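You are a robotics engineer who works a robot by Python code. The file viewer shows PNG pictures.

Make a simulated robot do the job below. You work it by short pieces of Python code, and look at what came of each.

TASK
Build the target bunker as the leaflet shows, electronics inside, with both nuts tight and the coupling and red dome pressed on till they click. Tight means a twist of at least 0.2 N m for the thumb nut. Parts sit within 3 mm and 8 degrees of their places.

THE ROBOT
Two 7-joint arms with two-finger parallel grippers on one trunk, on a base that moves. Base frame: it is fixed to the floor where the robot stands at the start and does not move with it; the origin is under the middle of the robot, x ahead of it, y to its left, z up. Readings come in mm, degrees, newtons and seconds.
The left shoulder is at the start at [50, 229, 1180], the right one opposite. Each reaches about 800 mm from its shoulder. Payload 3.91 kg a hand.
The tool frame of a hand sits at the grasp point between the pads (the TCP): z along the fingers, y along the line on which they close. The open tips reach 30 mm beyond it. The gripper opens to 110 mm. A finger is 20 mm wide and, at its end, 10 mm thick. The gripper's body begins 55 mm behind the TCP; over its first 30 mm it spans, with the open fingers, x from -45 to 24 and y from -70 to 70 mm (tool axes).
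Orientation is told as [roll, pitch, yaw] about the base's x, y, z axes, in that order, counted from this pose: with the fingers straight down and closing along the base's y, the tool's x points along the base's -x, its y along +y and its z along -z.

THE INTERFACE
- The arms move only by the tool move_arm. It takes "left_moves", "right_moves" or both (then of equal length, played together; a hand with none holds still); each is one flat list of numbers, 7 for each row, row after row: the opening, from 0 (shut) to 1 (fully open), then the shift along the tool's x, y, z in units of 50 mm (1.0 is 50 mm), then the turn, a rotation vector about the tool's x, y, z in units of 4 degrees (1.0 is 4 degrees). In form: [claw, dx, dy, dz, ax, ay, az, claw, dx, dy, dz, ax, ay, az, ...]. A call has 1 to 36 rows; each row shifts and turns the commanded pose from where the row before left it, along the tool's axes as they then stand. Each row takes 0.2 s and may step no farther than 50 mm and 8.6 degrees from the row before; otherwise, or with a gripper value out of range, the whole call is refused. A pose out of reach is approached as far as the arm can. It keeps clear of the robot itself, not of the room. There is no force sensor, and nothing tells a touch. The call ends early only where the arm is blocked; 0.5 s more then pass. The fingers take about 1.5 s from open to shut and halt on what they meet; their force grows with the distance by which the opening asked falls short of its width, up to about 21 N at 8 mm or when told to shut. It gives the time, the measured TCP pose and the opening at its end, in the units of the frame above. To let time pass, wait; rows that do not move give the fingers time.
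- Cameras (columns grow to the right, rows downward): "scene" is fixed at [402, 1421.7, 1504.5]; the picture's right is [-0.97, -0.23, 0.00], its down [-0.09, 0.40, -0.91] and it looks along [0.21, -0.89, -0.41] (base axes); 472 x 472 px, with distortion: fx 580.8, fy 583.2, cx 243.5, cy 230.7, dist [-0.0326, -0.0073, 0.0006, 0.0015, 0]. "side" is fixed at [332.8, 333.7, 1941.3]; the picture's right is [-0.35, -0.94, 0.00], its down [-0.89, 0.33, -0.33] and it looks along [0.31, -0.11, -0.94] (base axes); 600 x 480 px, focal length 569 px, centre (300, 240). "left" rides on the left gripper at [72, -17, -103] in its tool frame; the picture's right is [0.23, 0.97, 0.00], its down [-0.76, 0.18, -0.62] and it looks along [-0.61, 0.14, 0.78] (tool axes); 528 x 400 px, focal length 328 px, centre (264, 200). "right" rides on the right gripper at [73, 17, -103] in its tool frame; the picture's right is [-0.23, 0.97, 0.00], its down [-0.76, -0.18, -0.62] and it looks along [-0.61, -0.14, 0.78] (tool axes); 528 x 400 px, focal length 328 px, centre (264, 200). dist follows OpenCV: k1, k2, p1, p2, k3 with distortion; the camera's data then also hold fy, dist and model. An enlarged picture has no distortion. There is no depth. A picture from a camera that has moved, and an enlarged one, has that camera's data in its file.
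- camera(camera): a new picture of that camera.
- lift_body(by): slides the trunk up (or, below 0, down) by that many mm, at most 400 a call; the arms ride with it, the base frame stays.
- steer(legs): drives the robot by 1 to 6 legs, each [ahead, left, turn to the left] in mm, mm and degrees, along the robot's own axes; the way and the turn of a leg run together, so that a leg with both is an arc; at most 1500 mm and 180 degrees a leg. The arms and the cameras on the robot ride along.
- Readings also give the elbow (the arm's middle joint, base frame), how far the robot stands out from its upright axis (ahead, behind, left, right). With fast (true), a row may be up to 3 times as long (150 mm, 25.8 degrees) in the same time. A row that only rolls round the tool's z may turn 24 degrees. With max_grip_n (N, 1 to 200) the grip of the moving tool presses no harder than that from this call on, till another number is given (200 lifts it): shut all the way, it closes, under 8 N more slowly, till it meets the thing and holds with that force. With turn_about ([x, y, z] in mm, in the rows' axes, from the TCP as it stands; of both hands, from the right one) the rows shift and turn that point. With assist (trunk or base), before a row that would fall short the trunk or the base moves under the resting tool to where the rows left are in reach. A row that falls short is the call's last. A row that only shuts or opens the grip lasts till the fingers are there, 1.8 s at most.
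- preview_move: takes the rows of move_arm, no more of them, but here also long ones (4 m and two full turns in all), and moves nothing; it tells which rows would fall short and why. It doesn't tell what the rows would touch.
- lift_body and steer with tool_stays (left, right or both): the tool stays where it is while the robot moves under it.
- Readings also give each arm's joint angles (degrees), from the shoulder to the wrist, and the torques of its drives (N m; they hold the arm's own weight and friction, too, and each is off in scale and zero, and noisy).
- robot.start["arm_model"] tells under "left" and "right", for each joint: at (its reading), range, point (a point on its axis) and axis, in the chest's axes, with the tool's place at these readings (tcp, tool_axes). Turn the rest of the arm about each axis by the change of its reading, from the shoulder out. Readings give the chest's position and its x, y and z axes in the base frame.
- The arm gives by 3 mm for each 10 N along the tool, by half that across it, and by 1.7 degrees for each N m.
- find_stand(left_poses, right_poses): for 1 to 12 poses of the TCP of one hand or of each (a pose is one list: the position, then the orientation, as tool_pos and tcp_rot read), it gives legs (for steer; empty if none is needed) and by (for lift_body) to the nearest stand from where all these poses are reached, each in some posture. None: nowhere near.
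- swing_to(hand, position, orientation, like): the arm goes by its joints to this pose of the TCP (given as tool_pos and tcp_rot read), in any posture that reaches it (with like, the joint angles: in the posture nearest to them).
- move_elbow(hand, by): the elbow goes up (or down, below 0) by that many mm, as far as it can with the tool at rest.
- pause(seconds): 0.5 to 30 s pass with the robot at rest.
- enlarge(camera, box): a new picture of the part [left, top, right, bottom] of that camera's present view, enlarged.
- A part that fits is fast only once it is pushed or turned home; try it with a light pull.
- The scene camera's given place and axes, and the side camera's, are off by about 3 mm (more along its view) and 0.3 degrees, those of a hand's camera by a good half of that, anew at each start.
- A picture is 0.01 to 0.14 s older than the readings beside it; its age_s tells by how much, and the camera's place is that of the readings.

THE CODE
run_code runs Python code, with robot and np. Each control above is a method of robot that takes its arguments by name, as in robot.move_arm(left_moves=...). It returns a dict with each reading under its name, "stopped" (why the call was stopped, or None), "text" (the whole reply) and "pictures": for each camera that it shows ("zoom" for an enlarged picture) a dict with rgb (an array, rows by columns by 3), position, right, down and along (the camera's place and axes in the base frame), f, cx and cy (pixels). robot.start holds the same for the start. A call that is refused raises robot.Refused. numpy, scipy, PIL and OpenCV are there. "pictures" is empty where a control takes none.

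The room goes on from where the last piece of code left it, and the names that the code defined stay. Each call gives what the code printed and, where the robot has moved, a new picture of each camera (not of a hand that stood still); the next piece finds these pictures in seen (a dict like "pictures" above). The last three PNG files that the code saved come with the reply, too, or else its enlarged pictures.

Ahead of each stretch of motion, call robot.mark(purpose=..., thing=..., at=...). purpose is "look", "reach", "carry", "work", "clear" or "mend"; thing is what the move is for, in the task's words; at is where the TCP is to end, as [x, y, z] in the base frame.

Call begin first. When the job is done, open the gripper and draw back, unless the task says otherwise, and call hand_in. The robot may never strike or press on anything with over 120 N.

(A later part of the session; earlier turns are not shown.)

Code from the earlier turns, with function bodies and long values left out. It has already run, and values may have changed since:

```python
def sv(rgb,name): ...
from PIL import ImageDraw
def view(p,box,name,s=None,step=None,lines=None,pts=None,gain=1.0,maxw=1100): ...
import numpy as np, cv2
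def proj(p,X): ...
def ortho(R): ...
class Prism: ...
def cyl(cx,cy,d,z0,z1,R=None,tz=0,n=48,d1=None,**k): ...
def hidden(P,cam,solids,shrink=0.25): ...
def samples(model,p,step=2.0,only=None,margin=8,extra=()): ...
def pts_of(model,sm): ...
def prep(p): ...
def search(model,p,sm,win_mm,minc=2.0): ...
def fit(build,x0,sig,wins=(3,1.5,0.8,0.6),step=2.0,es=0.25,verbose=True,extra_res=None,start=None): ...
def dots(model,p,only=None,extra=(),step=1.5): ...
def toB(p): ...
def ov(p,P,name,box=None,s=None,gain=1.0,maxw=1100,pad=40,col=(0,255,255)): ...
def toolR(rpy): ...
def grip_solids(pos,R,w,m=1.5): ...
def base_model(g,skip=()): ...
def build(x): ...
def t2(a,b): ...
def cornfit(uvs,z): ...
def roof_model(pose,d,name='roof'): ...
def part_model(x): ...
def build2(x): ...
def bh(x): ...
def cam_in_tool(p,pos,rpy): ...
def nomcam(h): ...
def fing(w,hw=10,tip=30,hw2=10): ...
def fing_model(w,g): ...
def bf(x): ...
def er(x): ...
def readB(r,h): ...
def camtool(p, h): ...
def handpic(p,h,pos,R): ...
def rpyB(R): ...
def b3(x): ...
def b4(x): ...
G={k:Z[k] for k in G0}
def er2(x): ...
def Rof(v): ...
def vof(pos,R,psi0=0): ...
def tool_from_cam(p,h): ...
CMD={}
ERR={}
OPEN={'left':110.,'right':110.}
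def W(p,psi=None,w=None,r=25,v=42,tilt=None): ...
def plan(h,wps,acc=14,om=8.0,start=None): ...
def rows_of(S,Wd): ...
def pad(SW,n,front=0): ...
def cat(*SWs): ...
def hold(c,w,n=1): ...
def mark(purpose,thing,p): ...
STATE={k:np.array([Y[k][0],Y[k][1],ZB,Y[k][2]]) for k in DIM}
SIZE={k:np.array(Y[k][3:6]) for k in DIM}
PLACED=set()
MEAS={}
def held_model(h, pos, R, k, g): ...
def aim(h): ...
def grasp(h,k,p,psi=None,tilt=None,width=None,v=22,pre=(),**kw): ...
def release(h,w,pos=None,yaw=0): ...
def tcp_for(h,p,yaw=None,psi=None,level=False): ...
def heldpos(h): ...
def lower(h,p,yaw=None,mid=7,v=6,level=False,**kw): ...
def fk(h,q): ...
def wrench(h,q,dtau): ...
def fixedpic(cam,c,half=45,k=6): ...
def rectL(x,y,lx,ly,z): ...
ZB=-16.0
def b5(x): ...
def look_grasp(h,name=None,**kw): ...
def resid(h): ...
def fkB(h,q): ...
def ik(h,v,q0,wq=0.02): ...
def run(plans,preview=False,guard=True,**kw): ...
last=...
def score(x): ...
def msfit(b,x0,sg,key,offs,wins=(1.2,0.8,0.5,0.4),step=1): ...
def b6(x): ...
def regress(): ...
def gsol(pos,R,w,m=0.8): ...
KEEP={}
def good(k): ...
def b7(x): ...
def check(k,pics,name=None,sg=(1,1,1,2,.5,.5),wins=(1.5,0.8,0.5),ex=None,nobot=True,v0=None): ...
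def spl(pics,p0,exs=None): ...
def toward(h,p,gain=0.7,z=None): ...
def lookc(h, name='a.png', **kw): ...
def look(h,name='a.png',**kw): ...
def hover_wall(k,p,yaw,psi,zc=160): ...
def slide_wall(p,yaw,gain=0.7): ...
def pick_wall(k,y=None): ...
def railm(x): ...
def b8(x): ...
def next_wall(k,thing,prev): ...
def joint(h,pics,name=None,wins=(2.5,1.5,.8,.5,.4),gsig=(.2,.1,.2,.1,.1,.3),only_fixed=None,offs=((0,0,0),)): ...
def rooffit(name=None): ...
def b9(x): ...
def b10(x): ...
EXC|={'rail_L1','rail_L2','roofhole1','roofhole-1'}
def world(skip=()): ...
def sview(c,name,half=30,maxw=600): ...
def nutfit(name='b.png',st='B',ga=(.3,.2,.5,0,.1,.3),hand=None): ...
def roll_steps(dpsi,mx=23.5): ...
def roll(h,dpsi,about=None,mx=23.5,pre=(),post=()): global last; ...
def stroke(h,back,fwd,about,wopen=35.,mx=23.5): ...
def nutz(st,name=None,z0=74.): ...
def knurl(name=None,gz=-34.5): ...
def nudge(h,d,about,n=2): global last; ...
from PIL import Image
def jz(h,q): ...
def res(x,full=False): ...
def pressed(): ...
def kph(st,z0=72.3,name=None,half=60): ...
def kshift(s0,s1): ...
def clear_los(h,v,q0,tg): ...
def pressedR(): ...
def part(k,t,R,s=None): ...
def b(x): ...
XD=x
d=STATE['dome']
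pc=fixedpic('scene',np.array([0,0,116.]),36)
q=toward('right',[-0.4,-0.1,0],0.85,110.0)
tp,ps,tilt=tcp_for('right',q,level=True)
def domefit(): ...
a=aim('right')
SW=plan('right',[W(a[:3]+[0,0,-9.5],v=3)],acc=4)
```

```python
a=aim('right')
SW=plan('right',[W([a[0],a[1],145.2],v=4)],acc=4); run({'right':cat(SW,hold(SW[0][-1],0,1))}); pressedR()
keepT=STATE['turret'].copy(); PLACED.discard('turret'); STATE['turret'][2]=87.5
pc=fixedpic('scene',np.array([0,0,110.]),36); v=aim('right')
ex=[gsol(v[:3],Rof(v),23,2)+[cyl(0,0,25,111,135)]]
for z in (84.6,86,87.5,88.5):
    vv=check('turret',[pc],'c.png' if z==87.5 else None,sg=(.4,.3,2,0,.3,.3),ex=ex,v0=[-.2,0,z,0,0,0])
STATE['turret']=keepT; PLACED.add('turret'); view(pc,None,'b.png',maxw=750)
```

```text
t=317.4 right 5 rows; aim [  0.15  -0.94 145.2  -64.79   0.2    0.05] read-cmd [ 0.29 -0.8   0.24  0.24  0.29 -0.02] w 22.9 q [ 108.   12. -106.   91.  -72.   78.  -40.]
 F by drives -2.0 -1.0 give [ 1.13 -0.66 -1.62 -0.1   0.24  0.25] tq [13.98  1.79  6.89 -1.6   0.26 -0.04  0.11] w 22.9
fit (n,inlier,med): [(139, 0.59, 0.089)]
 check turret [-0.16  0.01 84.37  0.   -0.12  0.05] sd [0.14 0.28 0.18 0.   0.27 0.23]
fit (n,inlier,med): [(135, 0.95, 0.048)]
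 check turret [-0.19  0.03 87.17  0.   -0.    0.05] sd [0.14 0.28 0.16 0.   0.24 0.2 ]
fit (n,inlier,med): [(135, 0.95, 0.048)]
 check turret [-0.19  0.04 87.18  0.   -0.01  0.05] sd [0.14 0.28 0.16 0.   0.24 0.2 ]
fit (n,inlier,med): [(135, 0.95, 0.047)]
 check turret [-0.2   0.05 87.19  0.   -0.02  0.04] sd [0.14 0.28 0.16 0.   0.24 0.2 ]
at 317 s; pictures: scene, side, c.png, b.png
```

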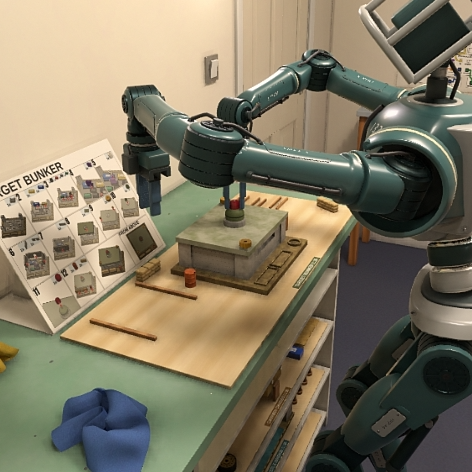

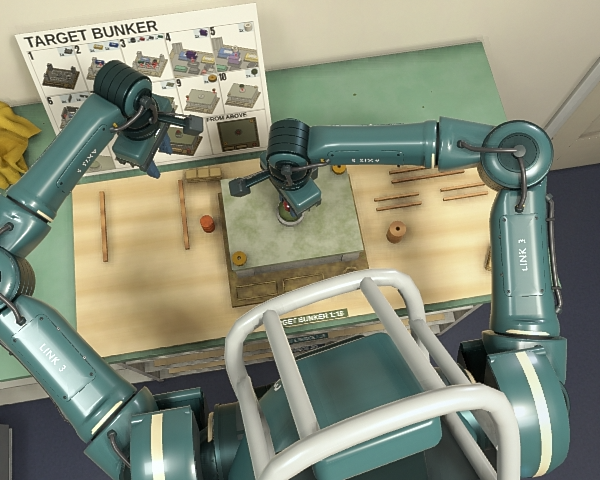

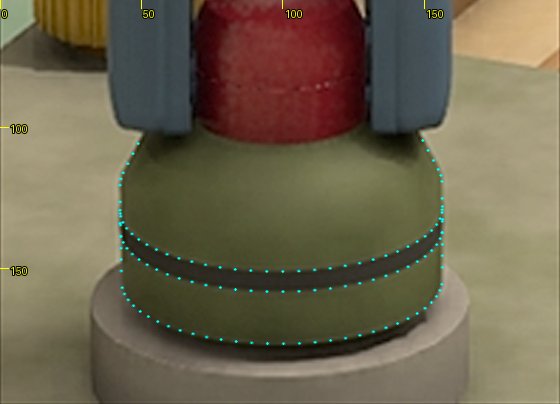

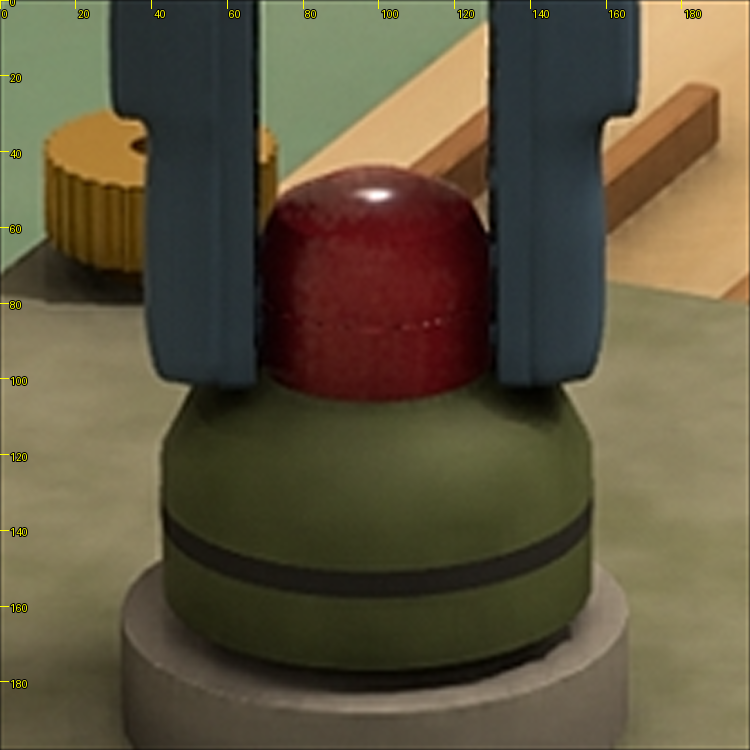

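```python
a=aim('right')
SW=plan('right',[W([a[0]-0.3,a[1],140.0],v=3)],acc=4); run({'right':cat(SW,hold(SW[0][-1],0,1))}); pressedR()
mark('clear','red dome',[0,0,180])
SW=release('right',36,pos=[-0.25,0,109.5]); OPEN['right']=36.
S2=plan('right',[W([a[0],a[1],160],v=14)],acc=9)
run({'right':cat(SW,S2)})
pc=fixedpic('scene',np.array([0,0,110.]),36); v=check('turret',[pc],'c.png',sg=(.4,.3,1,0,.3,.3),ex=[[cyl(0,0,25,108,135)]])
Wm=world(); print(list(Wm.keys())); print(EXC)
ps_=fixedpic('side',np.array([-116,0,4.]),135); ov(ps_,dots(Wm,ps_,None,(),step=3),'a.png',box=[0,300,*ps_['rgb'].shape[1::-1]],maxw=1300,gain=1.5)
```

```text
t=318.3 right 4 rows; aim [ -0.15  -0.94 140.   -64.79   0.2    0.05] read-cmd [ 0.   -0.91  2.84  0.24  0.33 -0.11] w 22.9 q [ 108.   12. -106.   91.  -72.   78.  -40.]
 F by drives 2.2 3.3 give [ 0.84 -0.77  0.98 -0.1   0.28  0.16] tq [12.54  1.59  5.74 -1.22  0.26 -0.16  0.08] w 22.9
t=319.8 right 4 rows; aim [  0.15  -0.94 160.   -64.79   0.2    0.05] read-cmd [ 1.2   0.29 -0.06  0.35  0.07  0.21] w 36.4 q [ 109.   12. -104.   90.  -70.   80.  -41.]
fit (n,inlier,med): [(149, 0.97, 0.091)]
 check turret [ -0.55  -0.09  84.58 -90.03   0.09   0.02] sd [0.14 0.28 0.15 0.   0.21 0.19]
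['rim_blue', 'rim_yel', 'rim_green', 'rim_black', 'rim_red', 'rim_servo', 'rim_spk', 'rim_sb1', 'rim_sb2', 'rim_bar', 'floor', 'post11.c', 'post11.a1', 'post11.b1', 'post11.a-1', 'post11.b-1', 'post1-1.c', 'post1-1.a1', 'post1-1.b1', 'post1-1.a-1', 'post1-1.b-1', 'post-11.c', 'post-11.a1', 'post-11.b1', 'post-11.a-1', 'post-11.b-1', 'post-1-1.c', 'post-1-1.a1', 'post-1-1.b1', 'post-1-1.a-1', 'post-1-1.b-1', 'studB', 'studA', 'plate', 'blue', 'blue_top', 'yel', 'yel_top', 'green', 'green_top', 'black', 'black_top', 'red', 'red_top', 'servo', 'servo_top', 'servo_ear', 'spline', 'wRear', 'wRear_seam1', 'wRear_seam-1', 'wFront', 'wFront_seam1', 'wFront_seam-1', 'wS1', 'wS2', 'sbL', 'sbR', 'spk', 'spk_ring', 'bar', 'coupl', 'dome', 'dome_c', 'nut1', 'nut1_bore', 'nut2', 'nut2_bore', 'turret', 'turret_c1', 'turret_c2', 'turret_peg', 'turret_tip', 'turret_band', 'turret_shaft', 'holder', 'roof', 'roofboss', 'roofhole1', 'roofhole-1', 'rail_s11', 'rail_s1-1', 'rail_s21', 'rail_s2-1', 'rail_f1', 'rail_f-1', 'rail_r1', 'rail_r-1', 'rail_L1', 'rail_L2', 'studB_tip', 'studA_tip']
{'plate', 'rail_L1', 'rail_L2', 'roofhole1', 'studB', 'rim_sb1', 'roofhole-1', 'studA', 'rim_sb2'}
at 320 s; pictures: scene, right, side, c.png, a.png
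```

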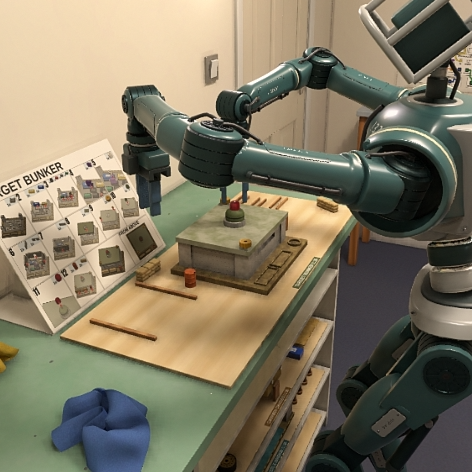

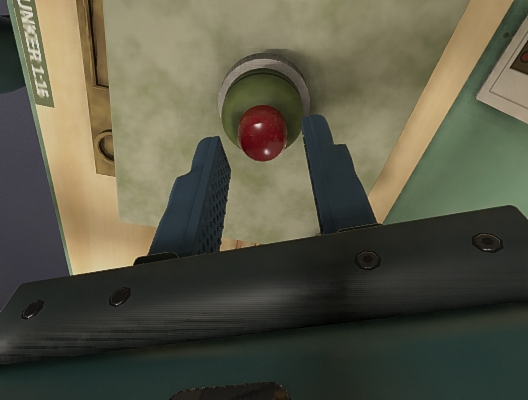

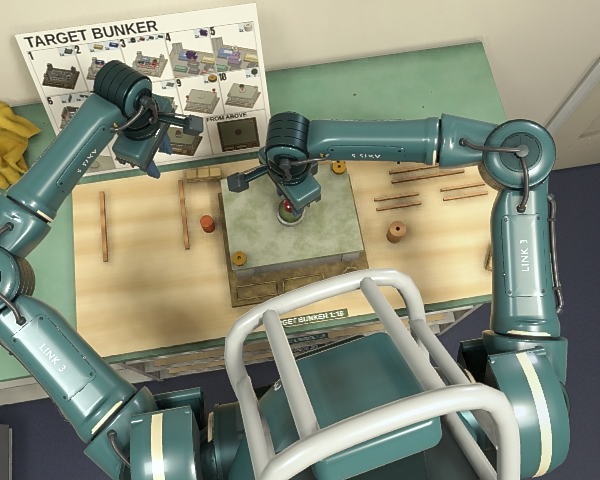

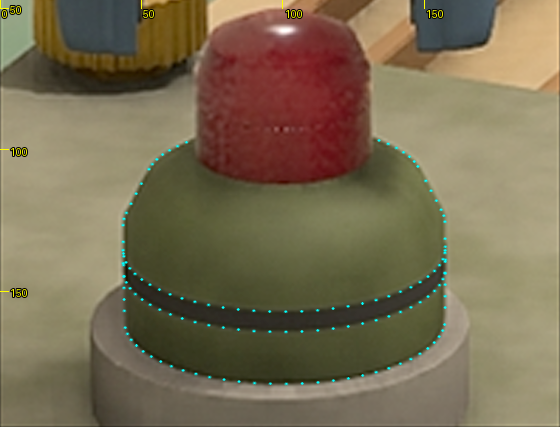

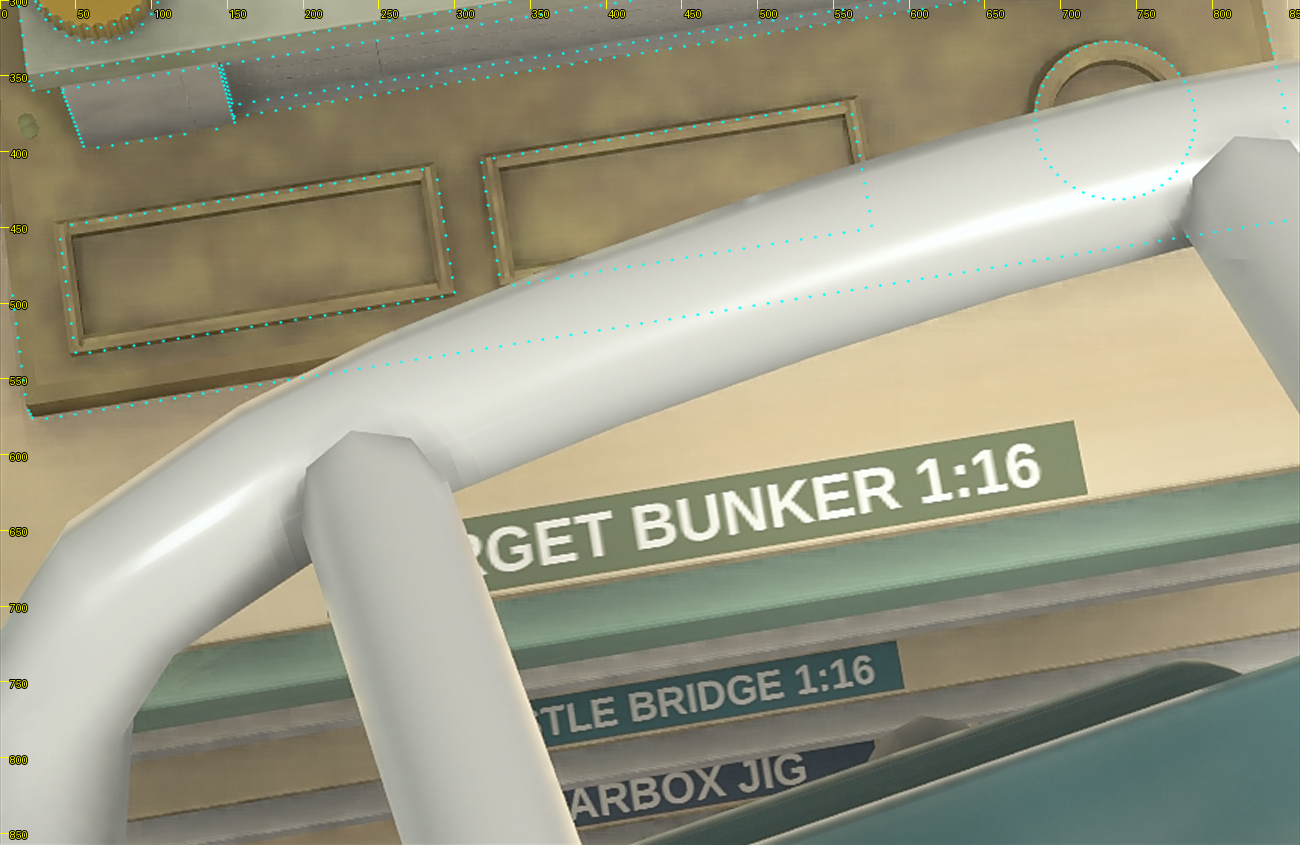

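```python
STATE['turret'][:3]=[-0.5,-0.1,84.8]; STATE['dome'][:3]=[-0.5,-0.1,109.65]
print(KEEP.keys(), type(KEEP['front']), [type(v) for v in KEEP['front']] if isinstance(KEEP['front'],(tuple,list)) else list(KEEP['front'].keys()))
print({k:v for k,v in G.items() if 'sb' in k or 'bar' in k}, SIZE['sbL'],SIZE['sbR'],SIZE['bar'])
def rect(p,z,x0=-136,x1=-96,y0=130,y1=-122,s=5):
    ys=y0-(np.arange(int((y0-y1)*s))+.5)/s; xs=x1-(np.arange(int((x1-x0)*s))+.5)/s
    X,Y=np.meshgrid(xs,ys,indexing='ij'); uv=(proj(p,np.c_[X.ravel(),Y.ravel(),np.full(X.size,z)])-.5).astype(np.float32).reshape(*X.shape,2)
    im=cv2.remap(np.asarray(p['rgb']).astype(np.uint8),uv[...,0],uv[...,1],cv2.INTER_CUBIC); im=(255*(im/255.)**(1/1.5)).astype(np.uint8)
    I=Image.fromarray(im); d=ImageDraw.Draw(I)
    for y in range(int(np.ceil(y1/10))*10,int(y0),10): u=(y0-y)*s; d.line([(u,0),(u,8)],fill=(255,255,0)); d.text((u-6,9),str(y),fill=(255,255,0))
    for x in range(int(np.ceil(x0/10))*10,int(x1),10): v=(x1-x)*s; d.line([(0,v),(8,v)],fill=(255,255,0)); d.text((9,v-4),str(x),fill=(255,255,0))
    return np.array(I)
kf=KEEP['front']; kp=kf if isinstance(kf,dict) else [v for v in kf if isinstance(v,dict) and 'rgb' in v][0]
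sv(np.vstack([rect(ps_,4),rect(kp,4)]),'a.png')
```

```text
dict_keys(['green_hover', 'front']) <class 'tuple'> [<class 'dict'>, <class 'dict'>, <class 'dict'>, <class 'list'>]
{'p_sb1': array([-116.01,   83.55,   26.63,   79.3 ]), 'p_sb2': array([-116.01,   -4.94,   26.61,   78.24]), 'p_bar': array([-115.07,  -98.49,   33.33])} [17.82 69.98 24.09] [18.01 70.01 24.37] [24.72 34.7 ]
at 320 s; pictures: a.png
```

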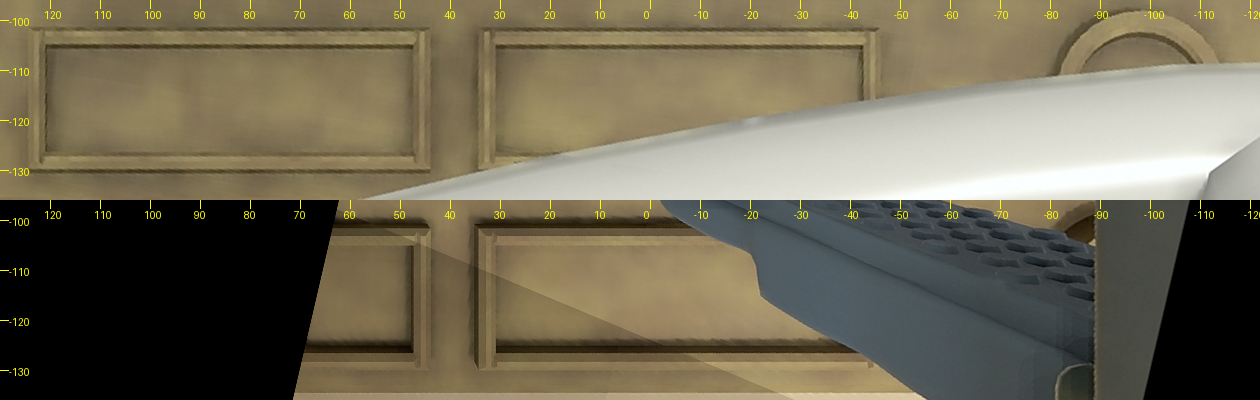

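```python
G['p_sb1']=np.array([-116,83.72,28.1,79.9]); G['p_sb2']=np.array([-116,-5.65,28.1,79.9])
s=STATE['sbR']; bb=STATE['bar']
mark('reach','barrel',[bb[0],bb[1],31])
SR=plan('right',[W([0,-5,188],r=(20,20)),W([s[0]+5,s[1]+20,160],psi=s[3]-180+4,w=84,r=(50,50),tilt=[0,0]),W([s[0],s[1],60],psi=s[3]-180,v=30)])
SL=plan('left',[W([bb[0]+3,bb[1]+8,150],psi=78,w=38,r=35),W([bb[0],bb[1],66],psi=80,v=25)])
SL=cat(hold(CMD['left'],OPEN['left'],6),SL); print(len(SL[1]),len(SR[1]))
run({'right':cat(SR,hold(SR[0][-1],84,1)),'left':SL})
x=look('left','a.png',free=['bar'],starts=3,maxw=1000)
x=look('right','b.png',free=['sbR'],starts=3,maxw=1000)
```

```text
15 16
t=323.4 right 17 rows; aim [-114.78 -383.71   60.   -119.03    0.      0.  ] read-cmd [ 0.01  0.3  -0.26  0.28 -0.1  -0.13] w 84.1 q [ 110.   88. -121.  126.  -96.   81.  -23.]
t=323.4 left 17 rows; aim [ 32.8 161.5  66.   80.    0.    0. ] read-cmd [-1.14 -0.49 -2.09 -0.18  0.24 -0.11] w 38.1 q [  96.   39. -106.   98.  -87.   78.  -42.]
 fit [(316, 0.88, 0.046)] [(177, [33.0, 161.5, 65.3]), (177, [33.0, 161.5, 65.3]), (177, [33.0, 161.5, 65.3])]
 tool [ 32.97 161.46  65.28  79.71   0.28  -0.21] sd [0.18 0.1  0.26] 
  minus aim [ 0.17 -0.04 -0.72 -0.29  0.28 -0.21] minus read [ 0.43  0.13  0.37  0.03 -0.08 -0.05]
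  bar [ 32.72 161.37 -16.     0.  ] change [-0.08 -0.13  0.    0.  ]
 fit [(138, 0.82, 0.051)] [(25, [-113.8, -383.0, 59.1]), (25, [-113.8, -383.0, 59.1]), (12, [-115.2, -383.5, 58.3])]
 tool [-113.81 -382.96   59.08 -119.      0.01   -0.19] sd [0.84 0.84 0.39] 
  minus aim [ 0.97  0.75 -0.92  0.02  0.01 -0.19] minus read [ 0.21  0.18  0.92 -0.01  0.02 -0.02]
  sbR [-115.04 -383.92  -16.     61.4 ] change [-0.26 -0.21  0.    0.42]
at 323 s; pictures: scene, right, left, side, a.png, b.png
```

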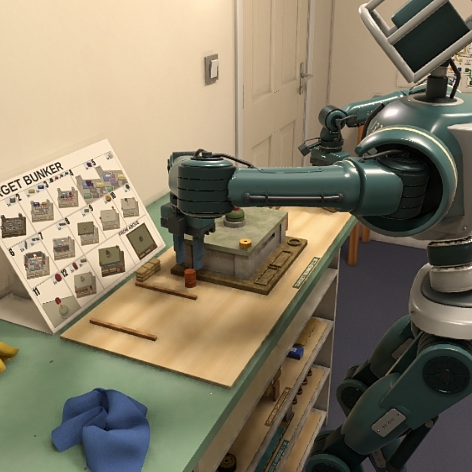

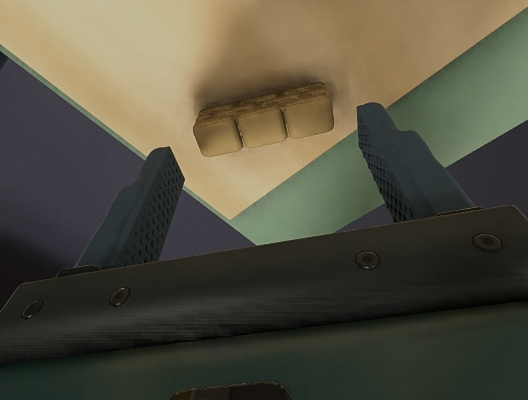

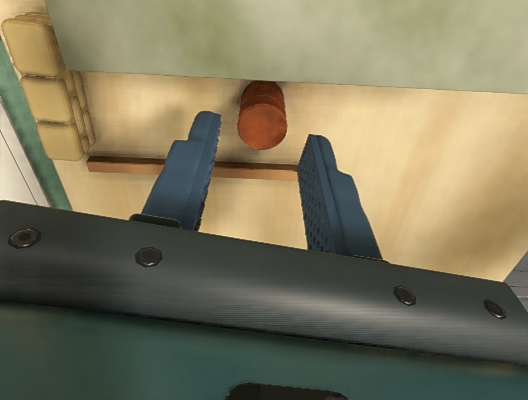

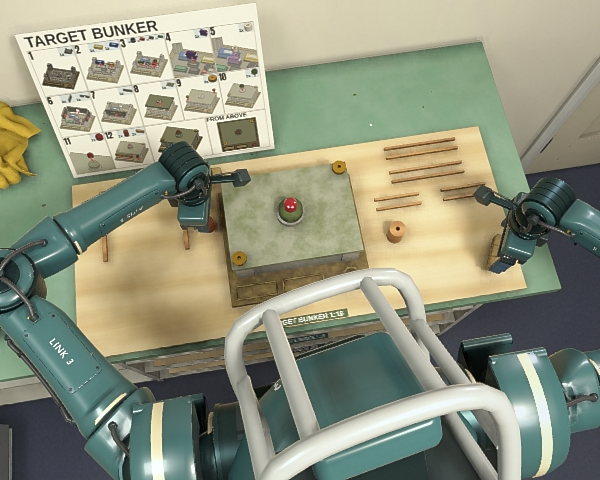

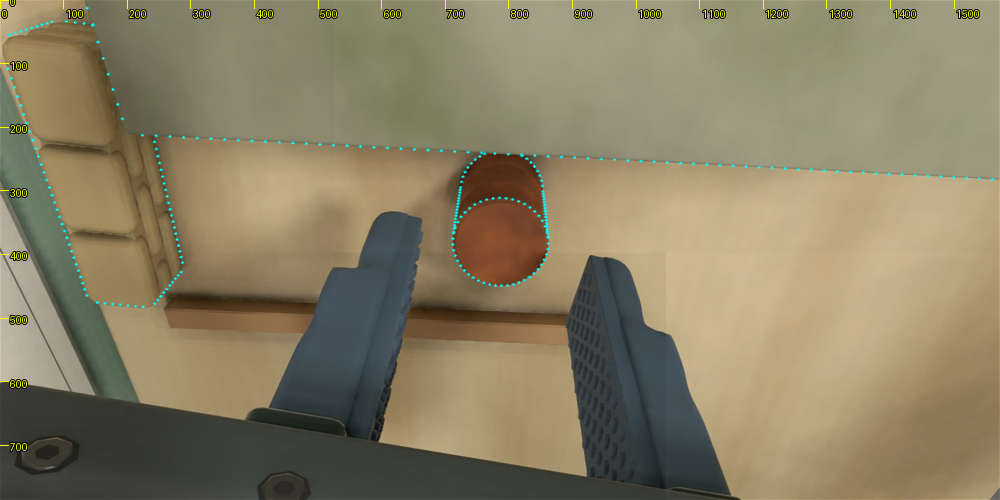

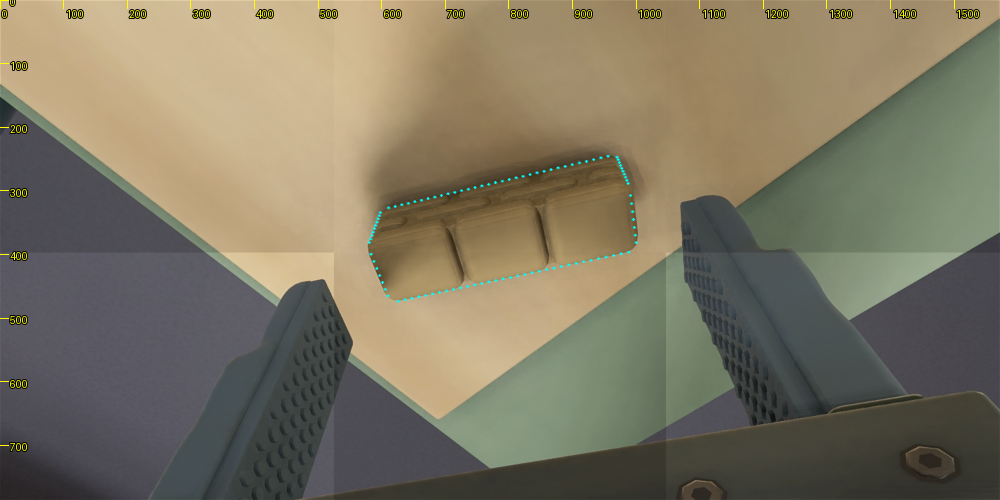

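```python
print(ik('left',np.array([-115,-98.5,47,0,0,0.]),np.array(last['left_joint angles'])), ik('left',np.array([-115,-98.5,150,0,0,0.]),np.array(last['left_joint angles'])))
bb=STATE['bar']; a=aim('left'); q=a[:2]+0.8*(bb[:2]-a[:2])
grasp('left','bar',[q[0],q[1],ZB+47],tilt=[0.05,-0.05],width=24.7,v=16)
a=aim('left'); mark('carry','barrel',[-115.05,-98.5,47])
SW=plan('left',[W([a[0],a[1]+3,150],r=(50,35)),W([-130,130,150],psi=35,r=(60,70)),W([-122,-98.5,130],psi=0,r=(50,35)),W([-115.05,-98.5,66],v=22)]); print(len(SW[1]))
run({'left':cat(SW,hold(SW[0][-1],0,1))})
x=look('left','a.png',gsig=(.6,.2,.5,0,.1,.5),starts=4,maxw=1100)
```

```text
(array([  91.79,   -1.06, -102.76,   99.58,  -90.35,   77.08,  -79.84]), np.float64(0.005018413017719901)) (array([100.98,   0.45, -92.2 , 100.24, -79.54,  86.  , -81.1 ]), np.float64(0.005186855830690541))
t=325.3 left 6 rows; aim [ 32.77 161.39  31.    79.71   0.05  -0.05] read-cmd [ 0.87  0.23 -0.41  0.32 -0.18  0.05] w 23.4 q [  94.   38. -109.   97.  -88.   73.  -42.]
 gripped bar w 23.4 g [ -0.07   0.   -47.     0.     0.04   0.06]
19
t=329.5 left 20 rows; aim [-115.05  -98.5    66.      0.      0.05   -0.05] read-cmd [-0.69 -0.12 -1.91  0.23 -0.01  0.1 ] w 23.4 q [  95.   -1. -102.  100.  -87.   77.  -80.]
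 fit [(425, 0.72, 0.076)] [(222, [-115.0, -98.8, 65.4]), (222, [-115.0, -98.8, 65.4]), (222, [-115.0, -98.8, 65.4]), (222, [-115.0, -98.8, 65.4])]
 tool [-114.98  -98.83   65.36    0.39   -0.08    0.12] sd [0.1  0.08 0.1 ] 
  minus aim [ 0.07 -0.33 -0.64  0.39 -0.13  0.17] minus read [-0.16 -0.08 -0.01  0.01 -0.02 -0.16]
 held bar [  0.2   -0.   -46.8    0.     0.03  -0.62] sd [0.14 0.07 0.27] change [ 0.28 -0.    0.2   0.   -0.01 -0.68]
 part at [-114.88  -98.9    18.56    0.39   -0.04   -0.5 ]
at 330 s; pictures: scene, left, side, a.png
```

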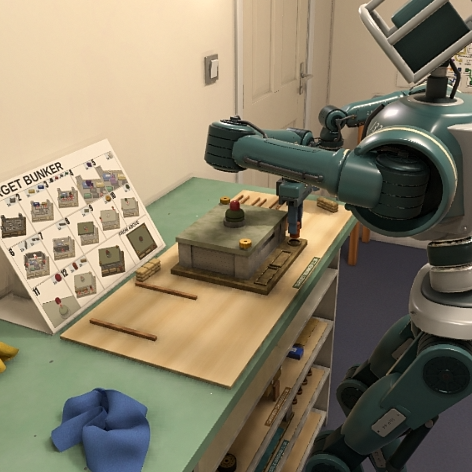

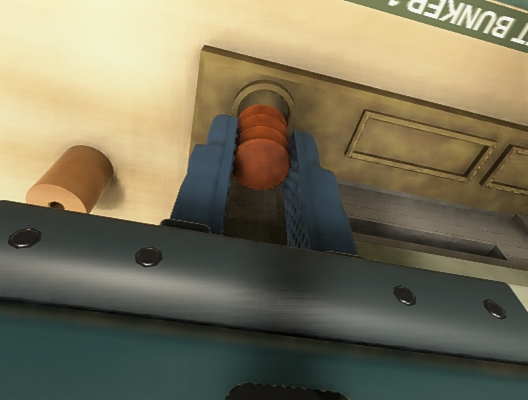

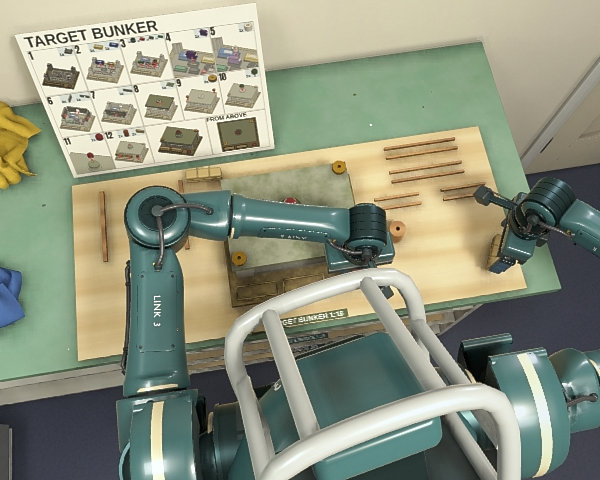

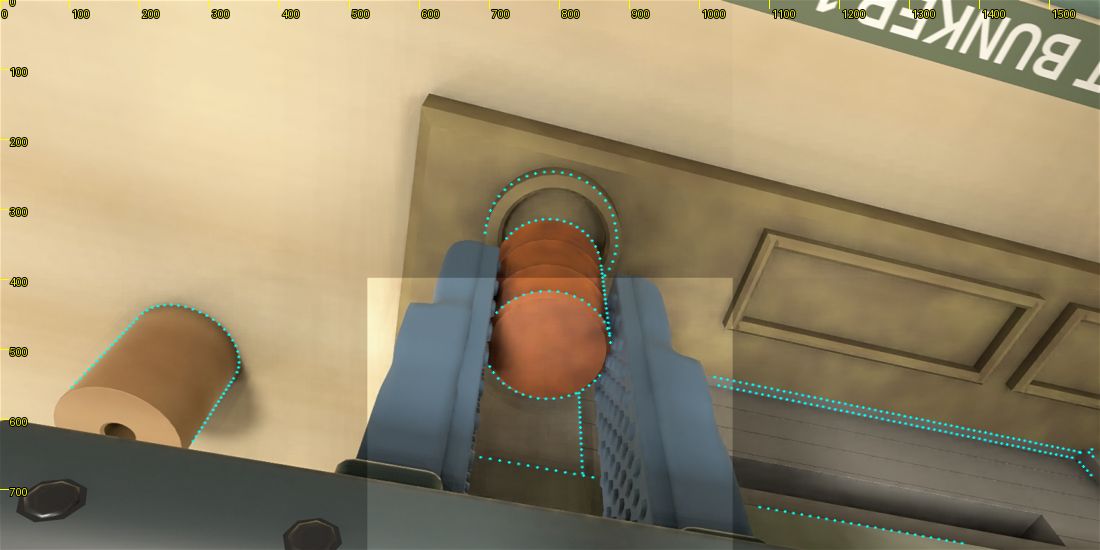

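```python
KEEP['apron']=MEAS['left'][1]; sv(rect(KEEP['apron'],4,y0=70,y1=-122,s=6),'b.png')
tF=np.array(last['left_joint torques']); rF=vof(*readB(last,'left'),CMD['left'][3])-CMD['left']
q=toward('left',[-115.05,-98.5,0],0.7,-1.0)
tp,ps,tilt=tcp_for('left',q); SW=plan('left',[W(tp+[0,0,7],v=8,r=2),W(tp,v=4)],acc=6); run({'left':cat(SW,hold(SW[0][-1],0,1))}); pressed()
x=lookc('left','a.png',gsig=(.3,.2,.5,0,.1,.5),starts=3,maxw=1000)
```

```text
t=330.8 left 6 rows; aim [-115.1   -98.55   45.8     0.39   -0.08    0.12] read-cmd [-0.67  0.09  0.75  0.13  0.19  0.3 ] w 23.4 q [  94.   -1. -104.  100.  -88.   76.  -79.]
 F by drives -2.3 -0.2 give [ 0.03  0.21  2.66 -0.1   0.2   0.2 ] tq [ 9.84  0.58  7.28 -0.67 -0.2  -0.12 -0.06] w 23.4
 fit [(335, 0.72, 0.069)] [(177, [-115.0, -98.3, 47.4]), (177, [-115.0, -98.3, 47.4]), (177, [-115.0, -98.3, 47.4])]
 tool [-115.04  -98.3    47.39    0.43    0.03    0.44] sd [0.17 0.12 0.31] 
  minus aim [ 0.06  0.25 -0.21  0.05  0.11  0.32] minus read [ 0.05 -0.04  0.1   0.08 -0.03 -0.01]
 held bar [ -0.04  -0.08 -46.62   0.     0.01  -0.44] sd [0.14 0.07 0.26] change [-0.24 -0.07  0.18  0.   -0.03  0.18]
 part at [-115.44  -98.35    0.77    0.43    0.04    0.  ]
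  give [0.06 0.25 1.59] turn [0.05 0.11 0.32] -> about 5 N
at 331 s; pictures: scene, left, side, b.png, a.png
```

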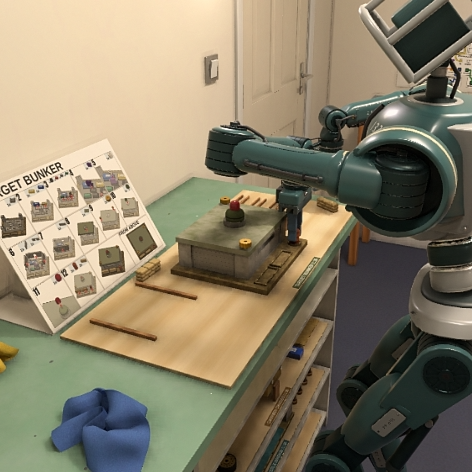

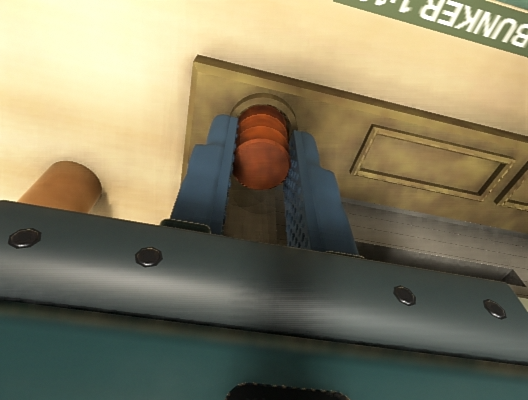

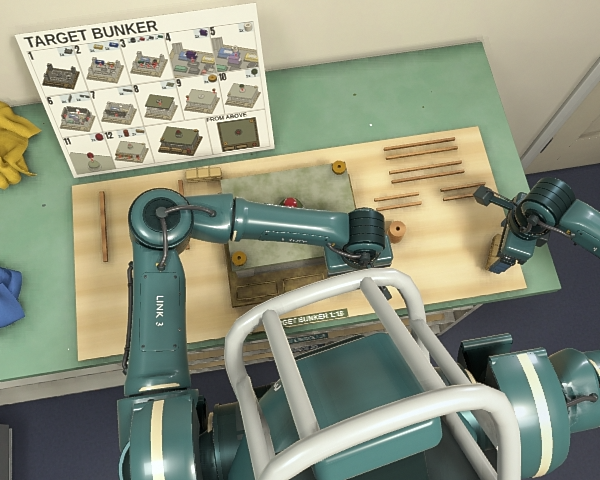

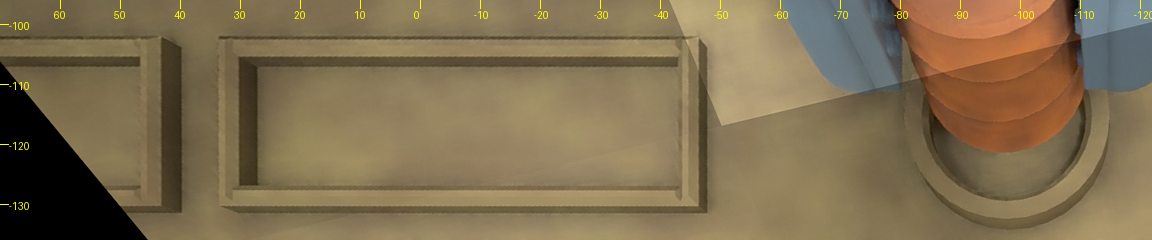

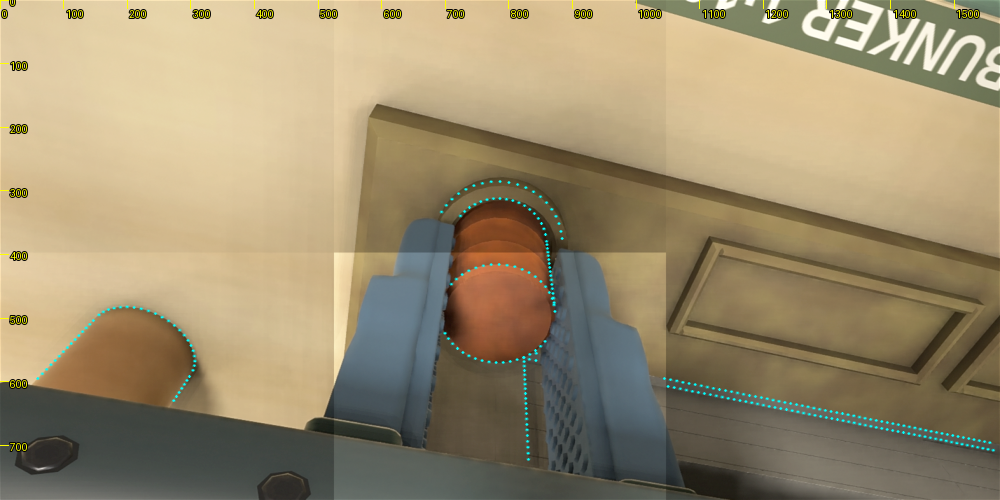

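```python
G['p_sb1']=np.array([-116,83.8,28.1,79.9]); G['p_sb2']=np.array([-116,-6.0,28.1,79.9])
a=aim('left'); mark('clear','barrel',[-118,-98,100])
S1=plan('left',[W(a[:3]+[0.2,0,-0.7],v=3)],acc=6)
release('left',36,pos=[-115.2,-98.4,0]); S2=hold(S1[0][-1],36,1); OPEN['left']=36.
S3=plan('left',[W([a[0],a[1],80],v=18)],acc=10,start=S1[0][-1])
run({'left':cat(S1,S2,S3)})
s=STATE['sbL']; mark('reach','sandbag',[s[0],s[1],29])
SW=plan('left',[W([-120,-90,165],r=(50,50)),W([-110,150,170],w=80,r=(80,80)),W([s[0],s[1],160],psi=s[3],r=(60,50)),W([s[0],s[1],60],v=28)]); print(len(SW[1]))
run({'left':cat(SW,hold(SW[0][-1],80,1))})
x=look('left','a.png',free=['sbL'],starts=3,maxw=1000)
```

```text
t=332.6 left 6 rows; aim [-115.1   -98.55   80.      0.39   -0.08    0.12] read-cmd [-0.24 -0.54 -0.16  0.33  0.19  0.2 ] w 36.0 q [  96.   -0. -100.  101.  -85.   78.  -80.]
19
t=336.8 left 20 rows; aim [142.46 157.26  60.    -3.71  -0.08   0.12] read-cmd [-0.93  0.46 -1.16 -0.08  0.31  0.19] w 80.2 q [  89.   24.  -97.   64.  -87.   83. -145.]
 fit [(160, 0.87, 0.06)] [(45, [142.0, 157.7, 60.5]), (45, [142.0, 157.7, 60.5]), (45, [142.0, 157.7, 60.5])]
 tool [141.97 157.67  60.49  -4.02   0.13   0.26] sd [0.22 0.29 0.35] 
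  minus aim [-0.49  0.4   0.49 -0.31  0.22  0.15] minus read [-0.35 -0.66 -0.08 -0.02 -0.   -0.02]
  sbL [142.29 157.62 -16.    -3.74] change [-0.17  0.36  0.   -0.03]
at 337 s; pictures: scene, left, side, a.png
```

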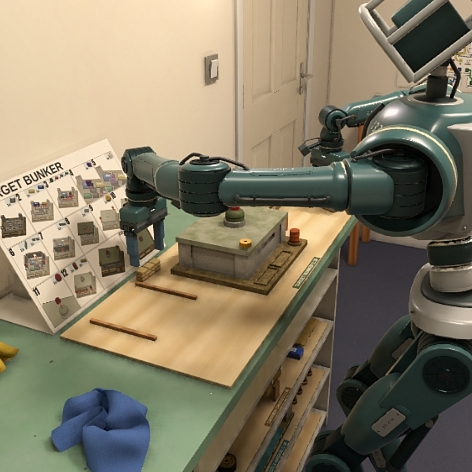

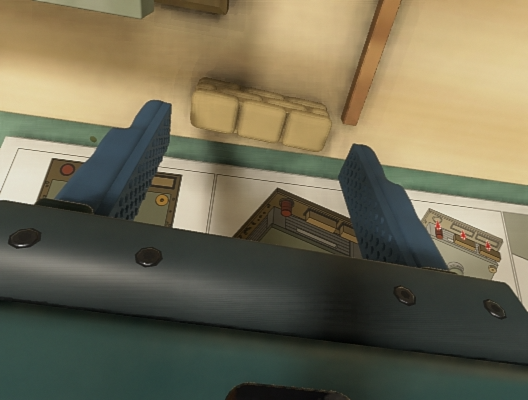

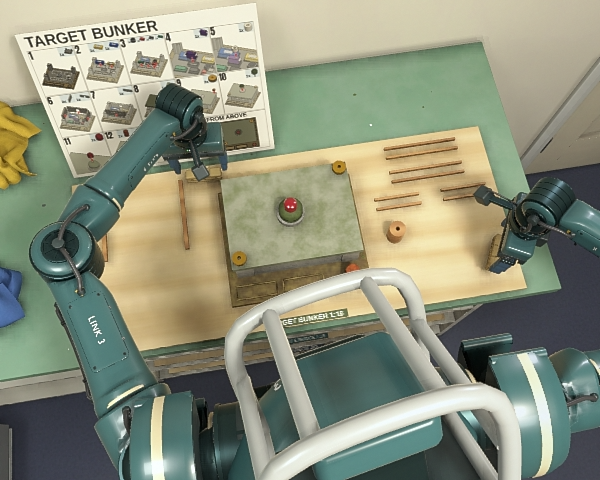

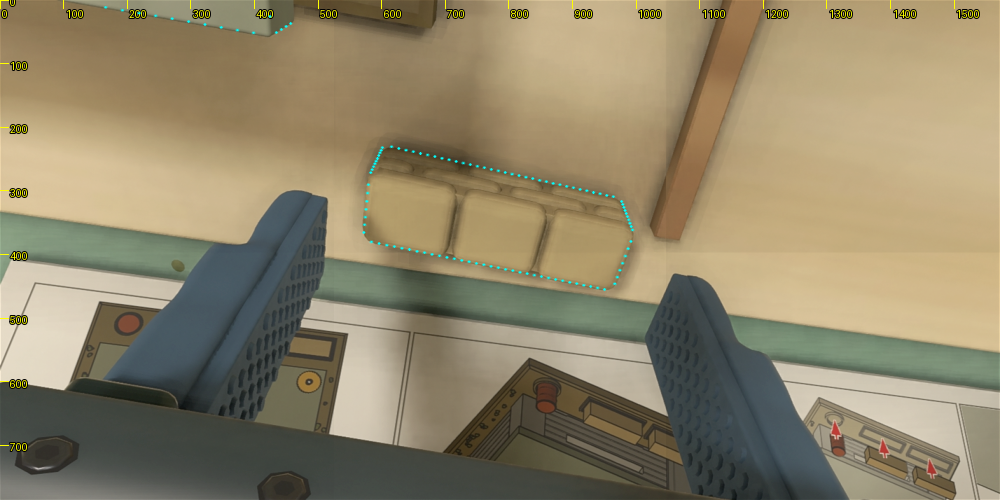

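```python
s=STATE['sbL']; a=aim('left'); q=a[:2]+0.8*(s[:2]-a[:2])
grasp('left','sbL',[q[0],q[1],ZB+45],psi=s[3],tilt=[0.03,0.05],width=70,v=16)
a=aim('left'); mark('carry','sandbag',[-116,83.8,45])
SW=plan('left',[W([a[0],a[1],152],r=(50,40)),W([-121,84,152],psi=0,r=(30,35)),W([-116,83.8,62],v=24)]); print(len(SW[1]))
run({'left':cat(SW,hold(SW[0][-1],0,1))})
EXC-={'rim_sb1','rim_sb2'}
x=look('left','a.png',gsig=(.7,.2,.5,.7,.1,.5),starts=4,maxw=1200)
```

```text
t=338.8 left 6 rows; aim [142.23 157.63  29.    -3.74   0.03   0.05] read-cmd [ 0.16 -0.17 -0.06  0.14 -0.1   0.13] w 71.3 q [  86.   24.  -98.   62.  -89.   79. -145.]
 gripped sbL w 71.3 g [  0.11   0.   -45.     0.    -0.03  -0.05]
15
t=342.2 left 16 rows; aim [-116.     83.8    62.      0.      0.03    0.05] read-cmd [-1.31 -1.4  -0.86 -0.2  -0.1   0.02] w 71.3 q [  93.   35. -102.  127.  -95.   80.  -88.]
 fit [(583, 0.82, 0.044)] [(221, [-116.7, 83.0, 62.1]), (223, [-116.6, 83.0, 61.0]), (222, [-116.6, 83.0, 62.1]), (221, [-116.6, 83.0, 62.1])]
 tool [-116.55   82.99   60.98    0.05   -0.23   -0.27] sd [0.11 0.08 0.12] 
  minus aim [-0.55 -0.81 -1.02  0.05 -0.26 -0.32] minus read [-0.03 -0.03 -0.58  0.1   0.02 -0.23]
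 held sbL [ -0.25  -0.06 -45.17  -0.37  -0.02  -0.12] sd [0.13 0.1  0.26] change [-0.36 -0.06 -0.17 -0.37  0.01 -0.07]
 part at [-116.59   82.76   15.82   -0.32   -0.25   -0.39]
at 342 s; pictures: scene, left, side, a.png
```

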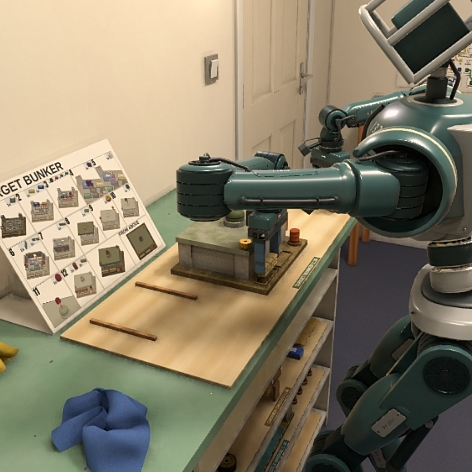

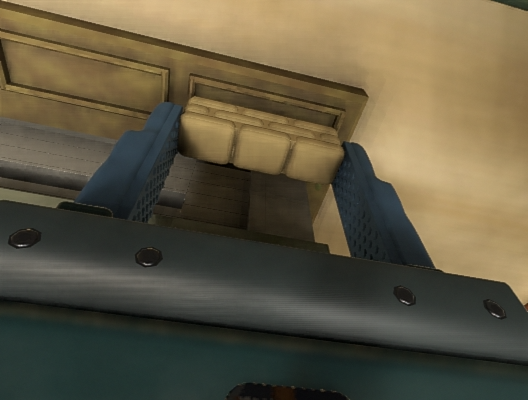

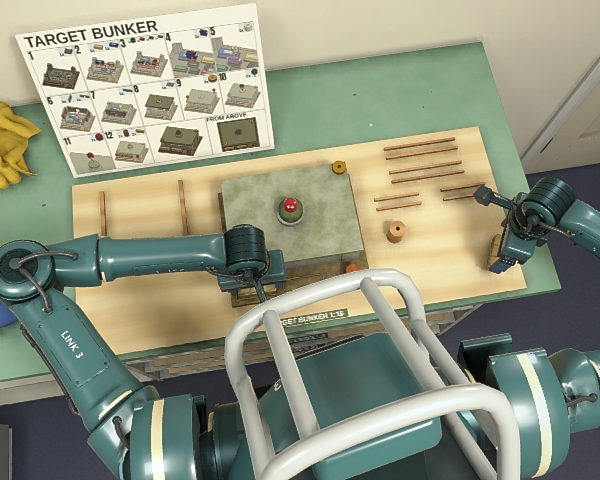

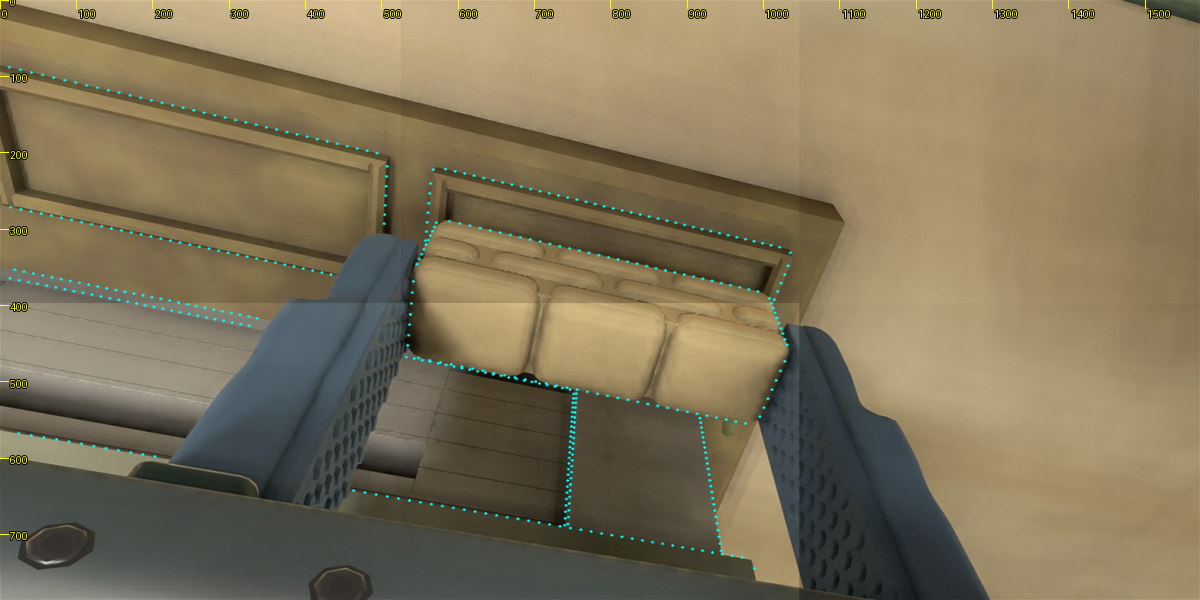

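```python
q=toward('left',[-116,83.8,0],0.8,6.0)
tp,ps,tilt=tcp_for('left',q,yaw=0,level=True); SW=plan('left',[W(tp,ps,tilt=tilt,v=5)],acc=5); run({'left':cat(SW,hold(SW[0][-1],0,1))})
x=look('left','a.png',gsig=(.3,.2,.3,.3,.1,.3),starts=5,maxw=1200)
```

```text
t=343.3 left 4 rows; aim [-115.77   83.64   51.17    0.37    0.02    0.12] read-cmd [-0.05 -2.56 -0.64  0.18  0.15 -0.18] w 71.3 q [  92.   34. -103.  126.  -96.   79.  -88.]
 fit [(533, 0.73, 0.038)] [(156, [-117.9, 82.0, 56.9]), (179, [-115.0, 83.2, 52.8]), (136, [-115.9, 83.0, 51.6]), (179, [-115.0, 83.2, 52.8]), (179, [-115.0, 83.2, 52.8])]
 tool [-115.05   83.18   52.79    0.52    0.24    0.16] sd [0.1  0.08 0.23] 
  minus aim [ 0.73 -0.45  1.62  0.15  0.23  0.04] minus read [-0.93  0.87 -0.15  0.04  0.04  0.04]
 held sbL [ -0.24  -0.09 -45.15  -0.4   -0.01  -0.17] sd [0.11 0.09 0.2 ] change [ 0.01 -0.03  0.02 -0.03  0.01 -0.05]
 part at [-115.42   83.28    7.64    0.12    0.23   -0.01]
at 343 s; pictures: scene, left, side, a.png
```

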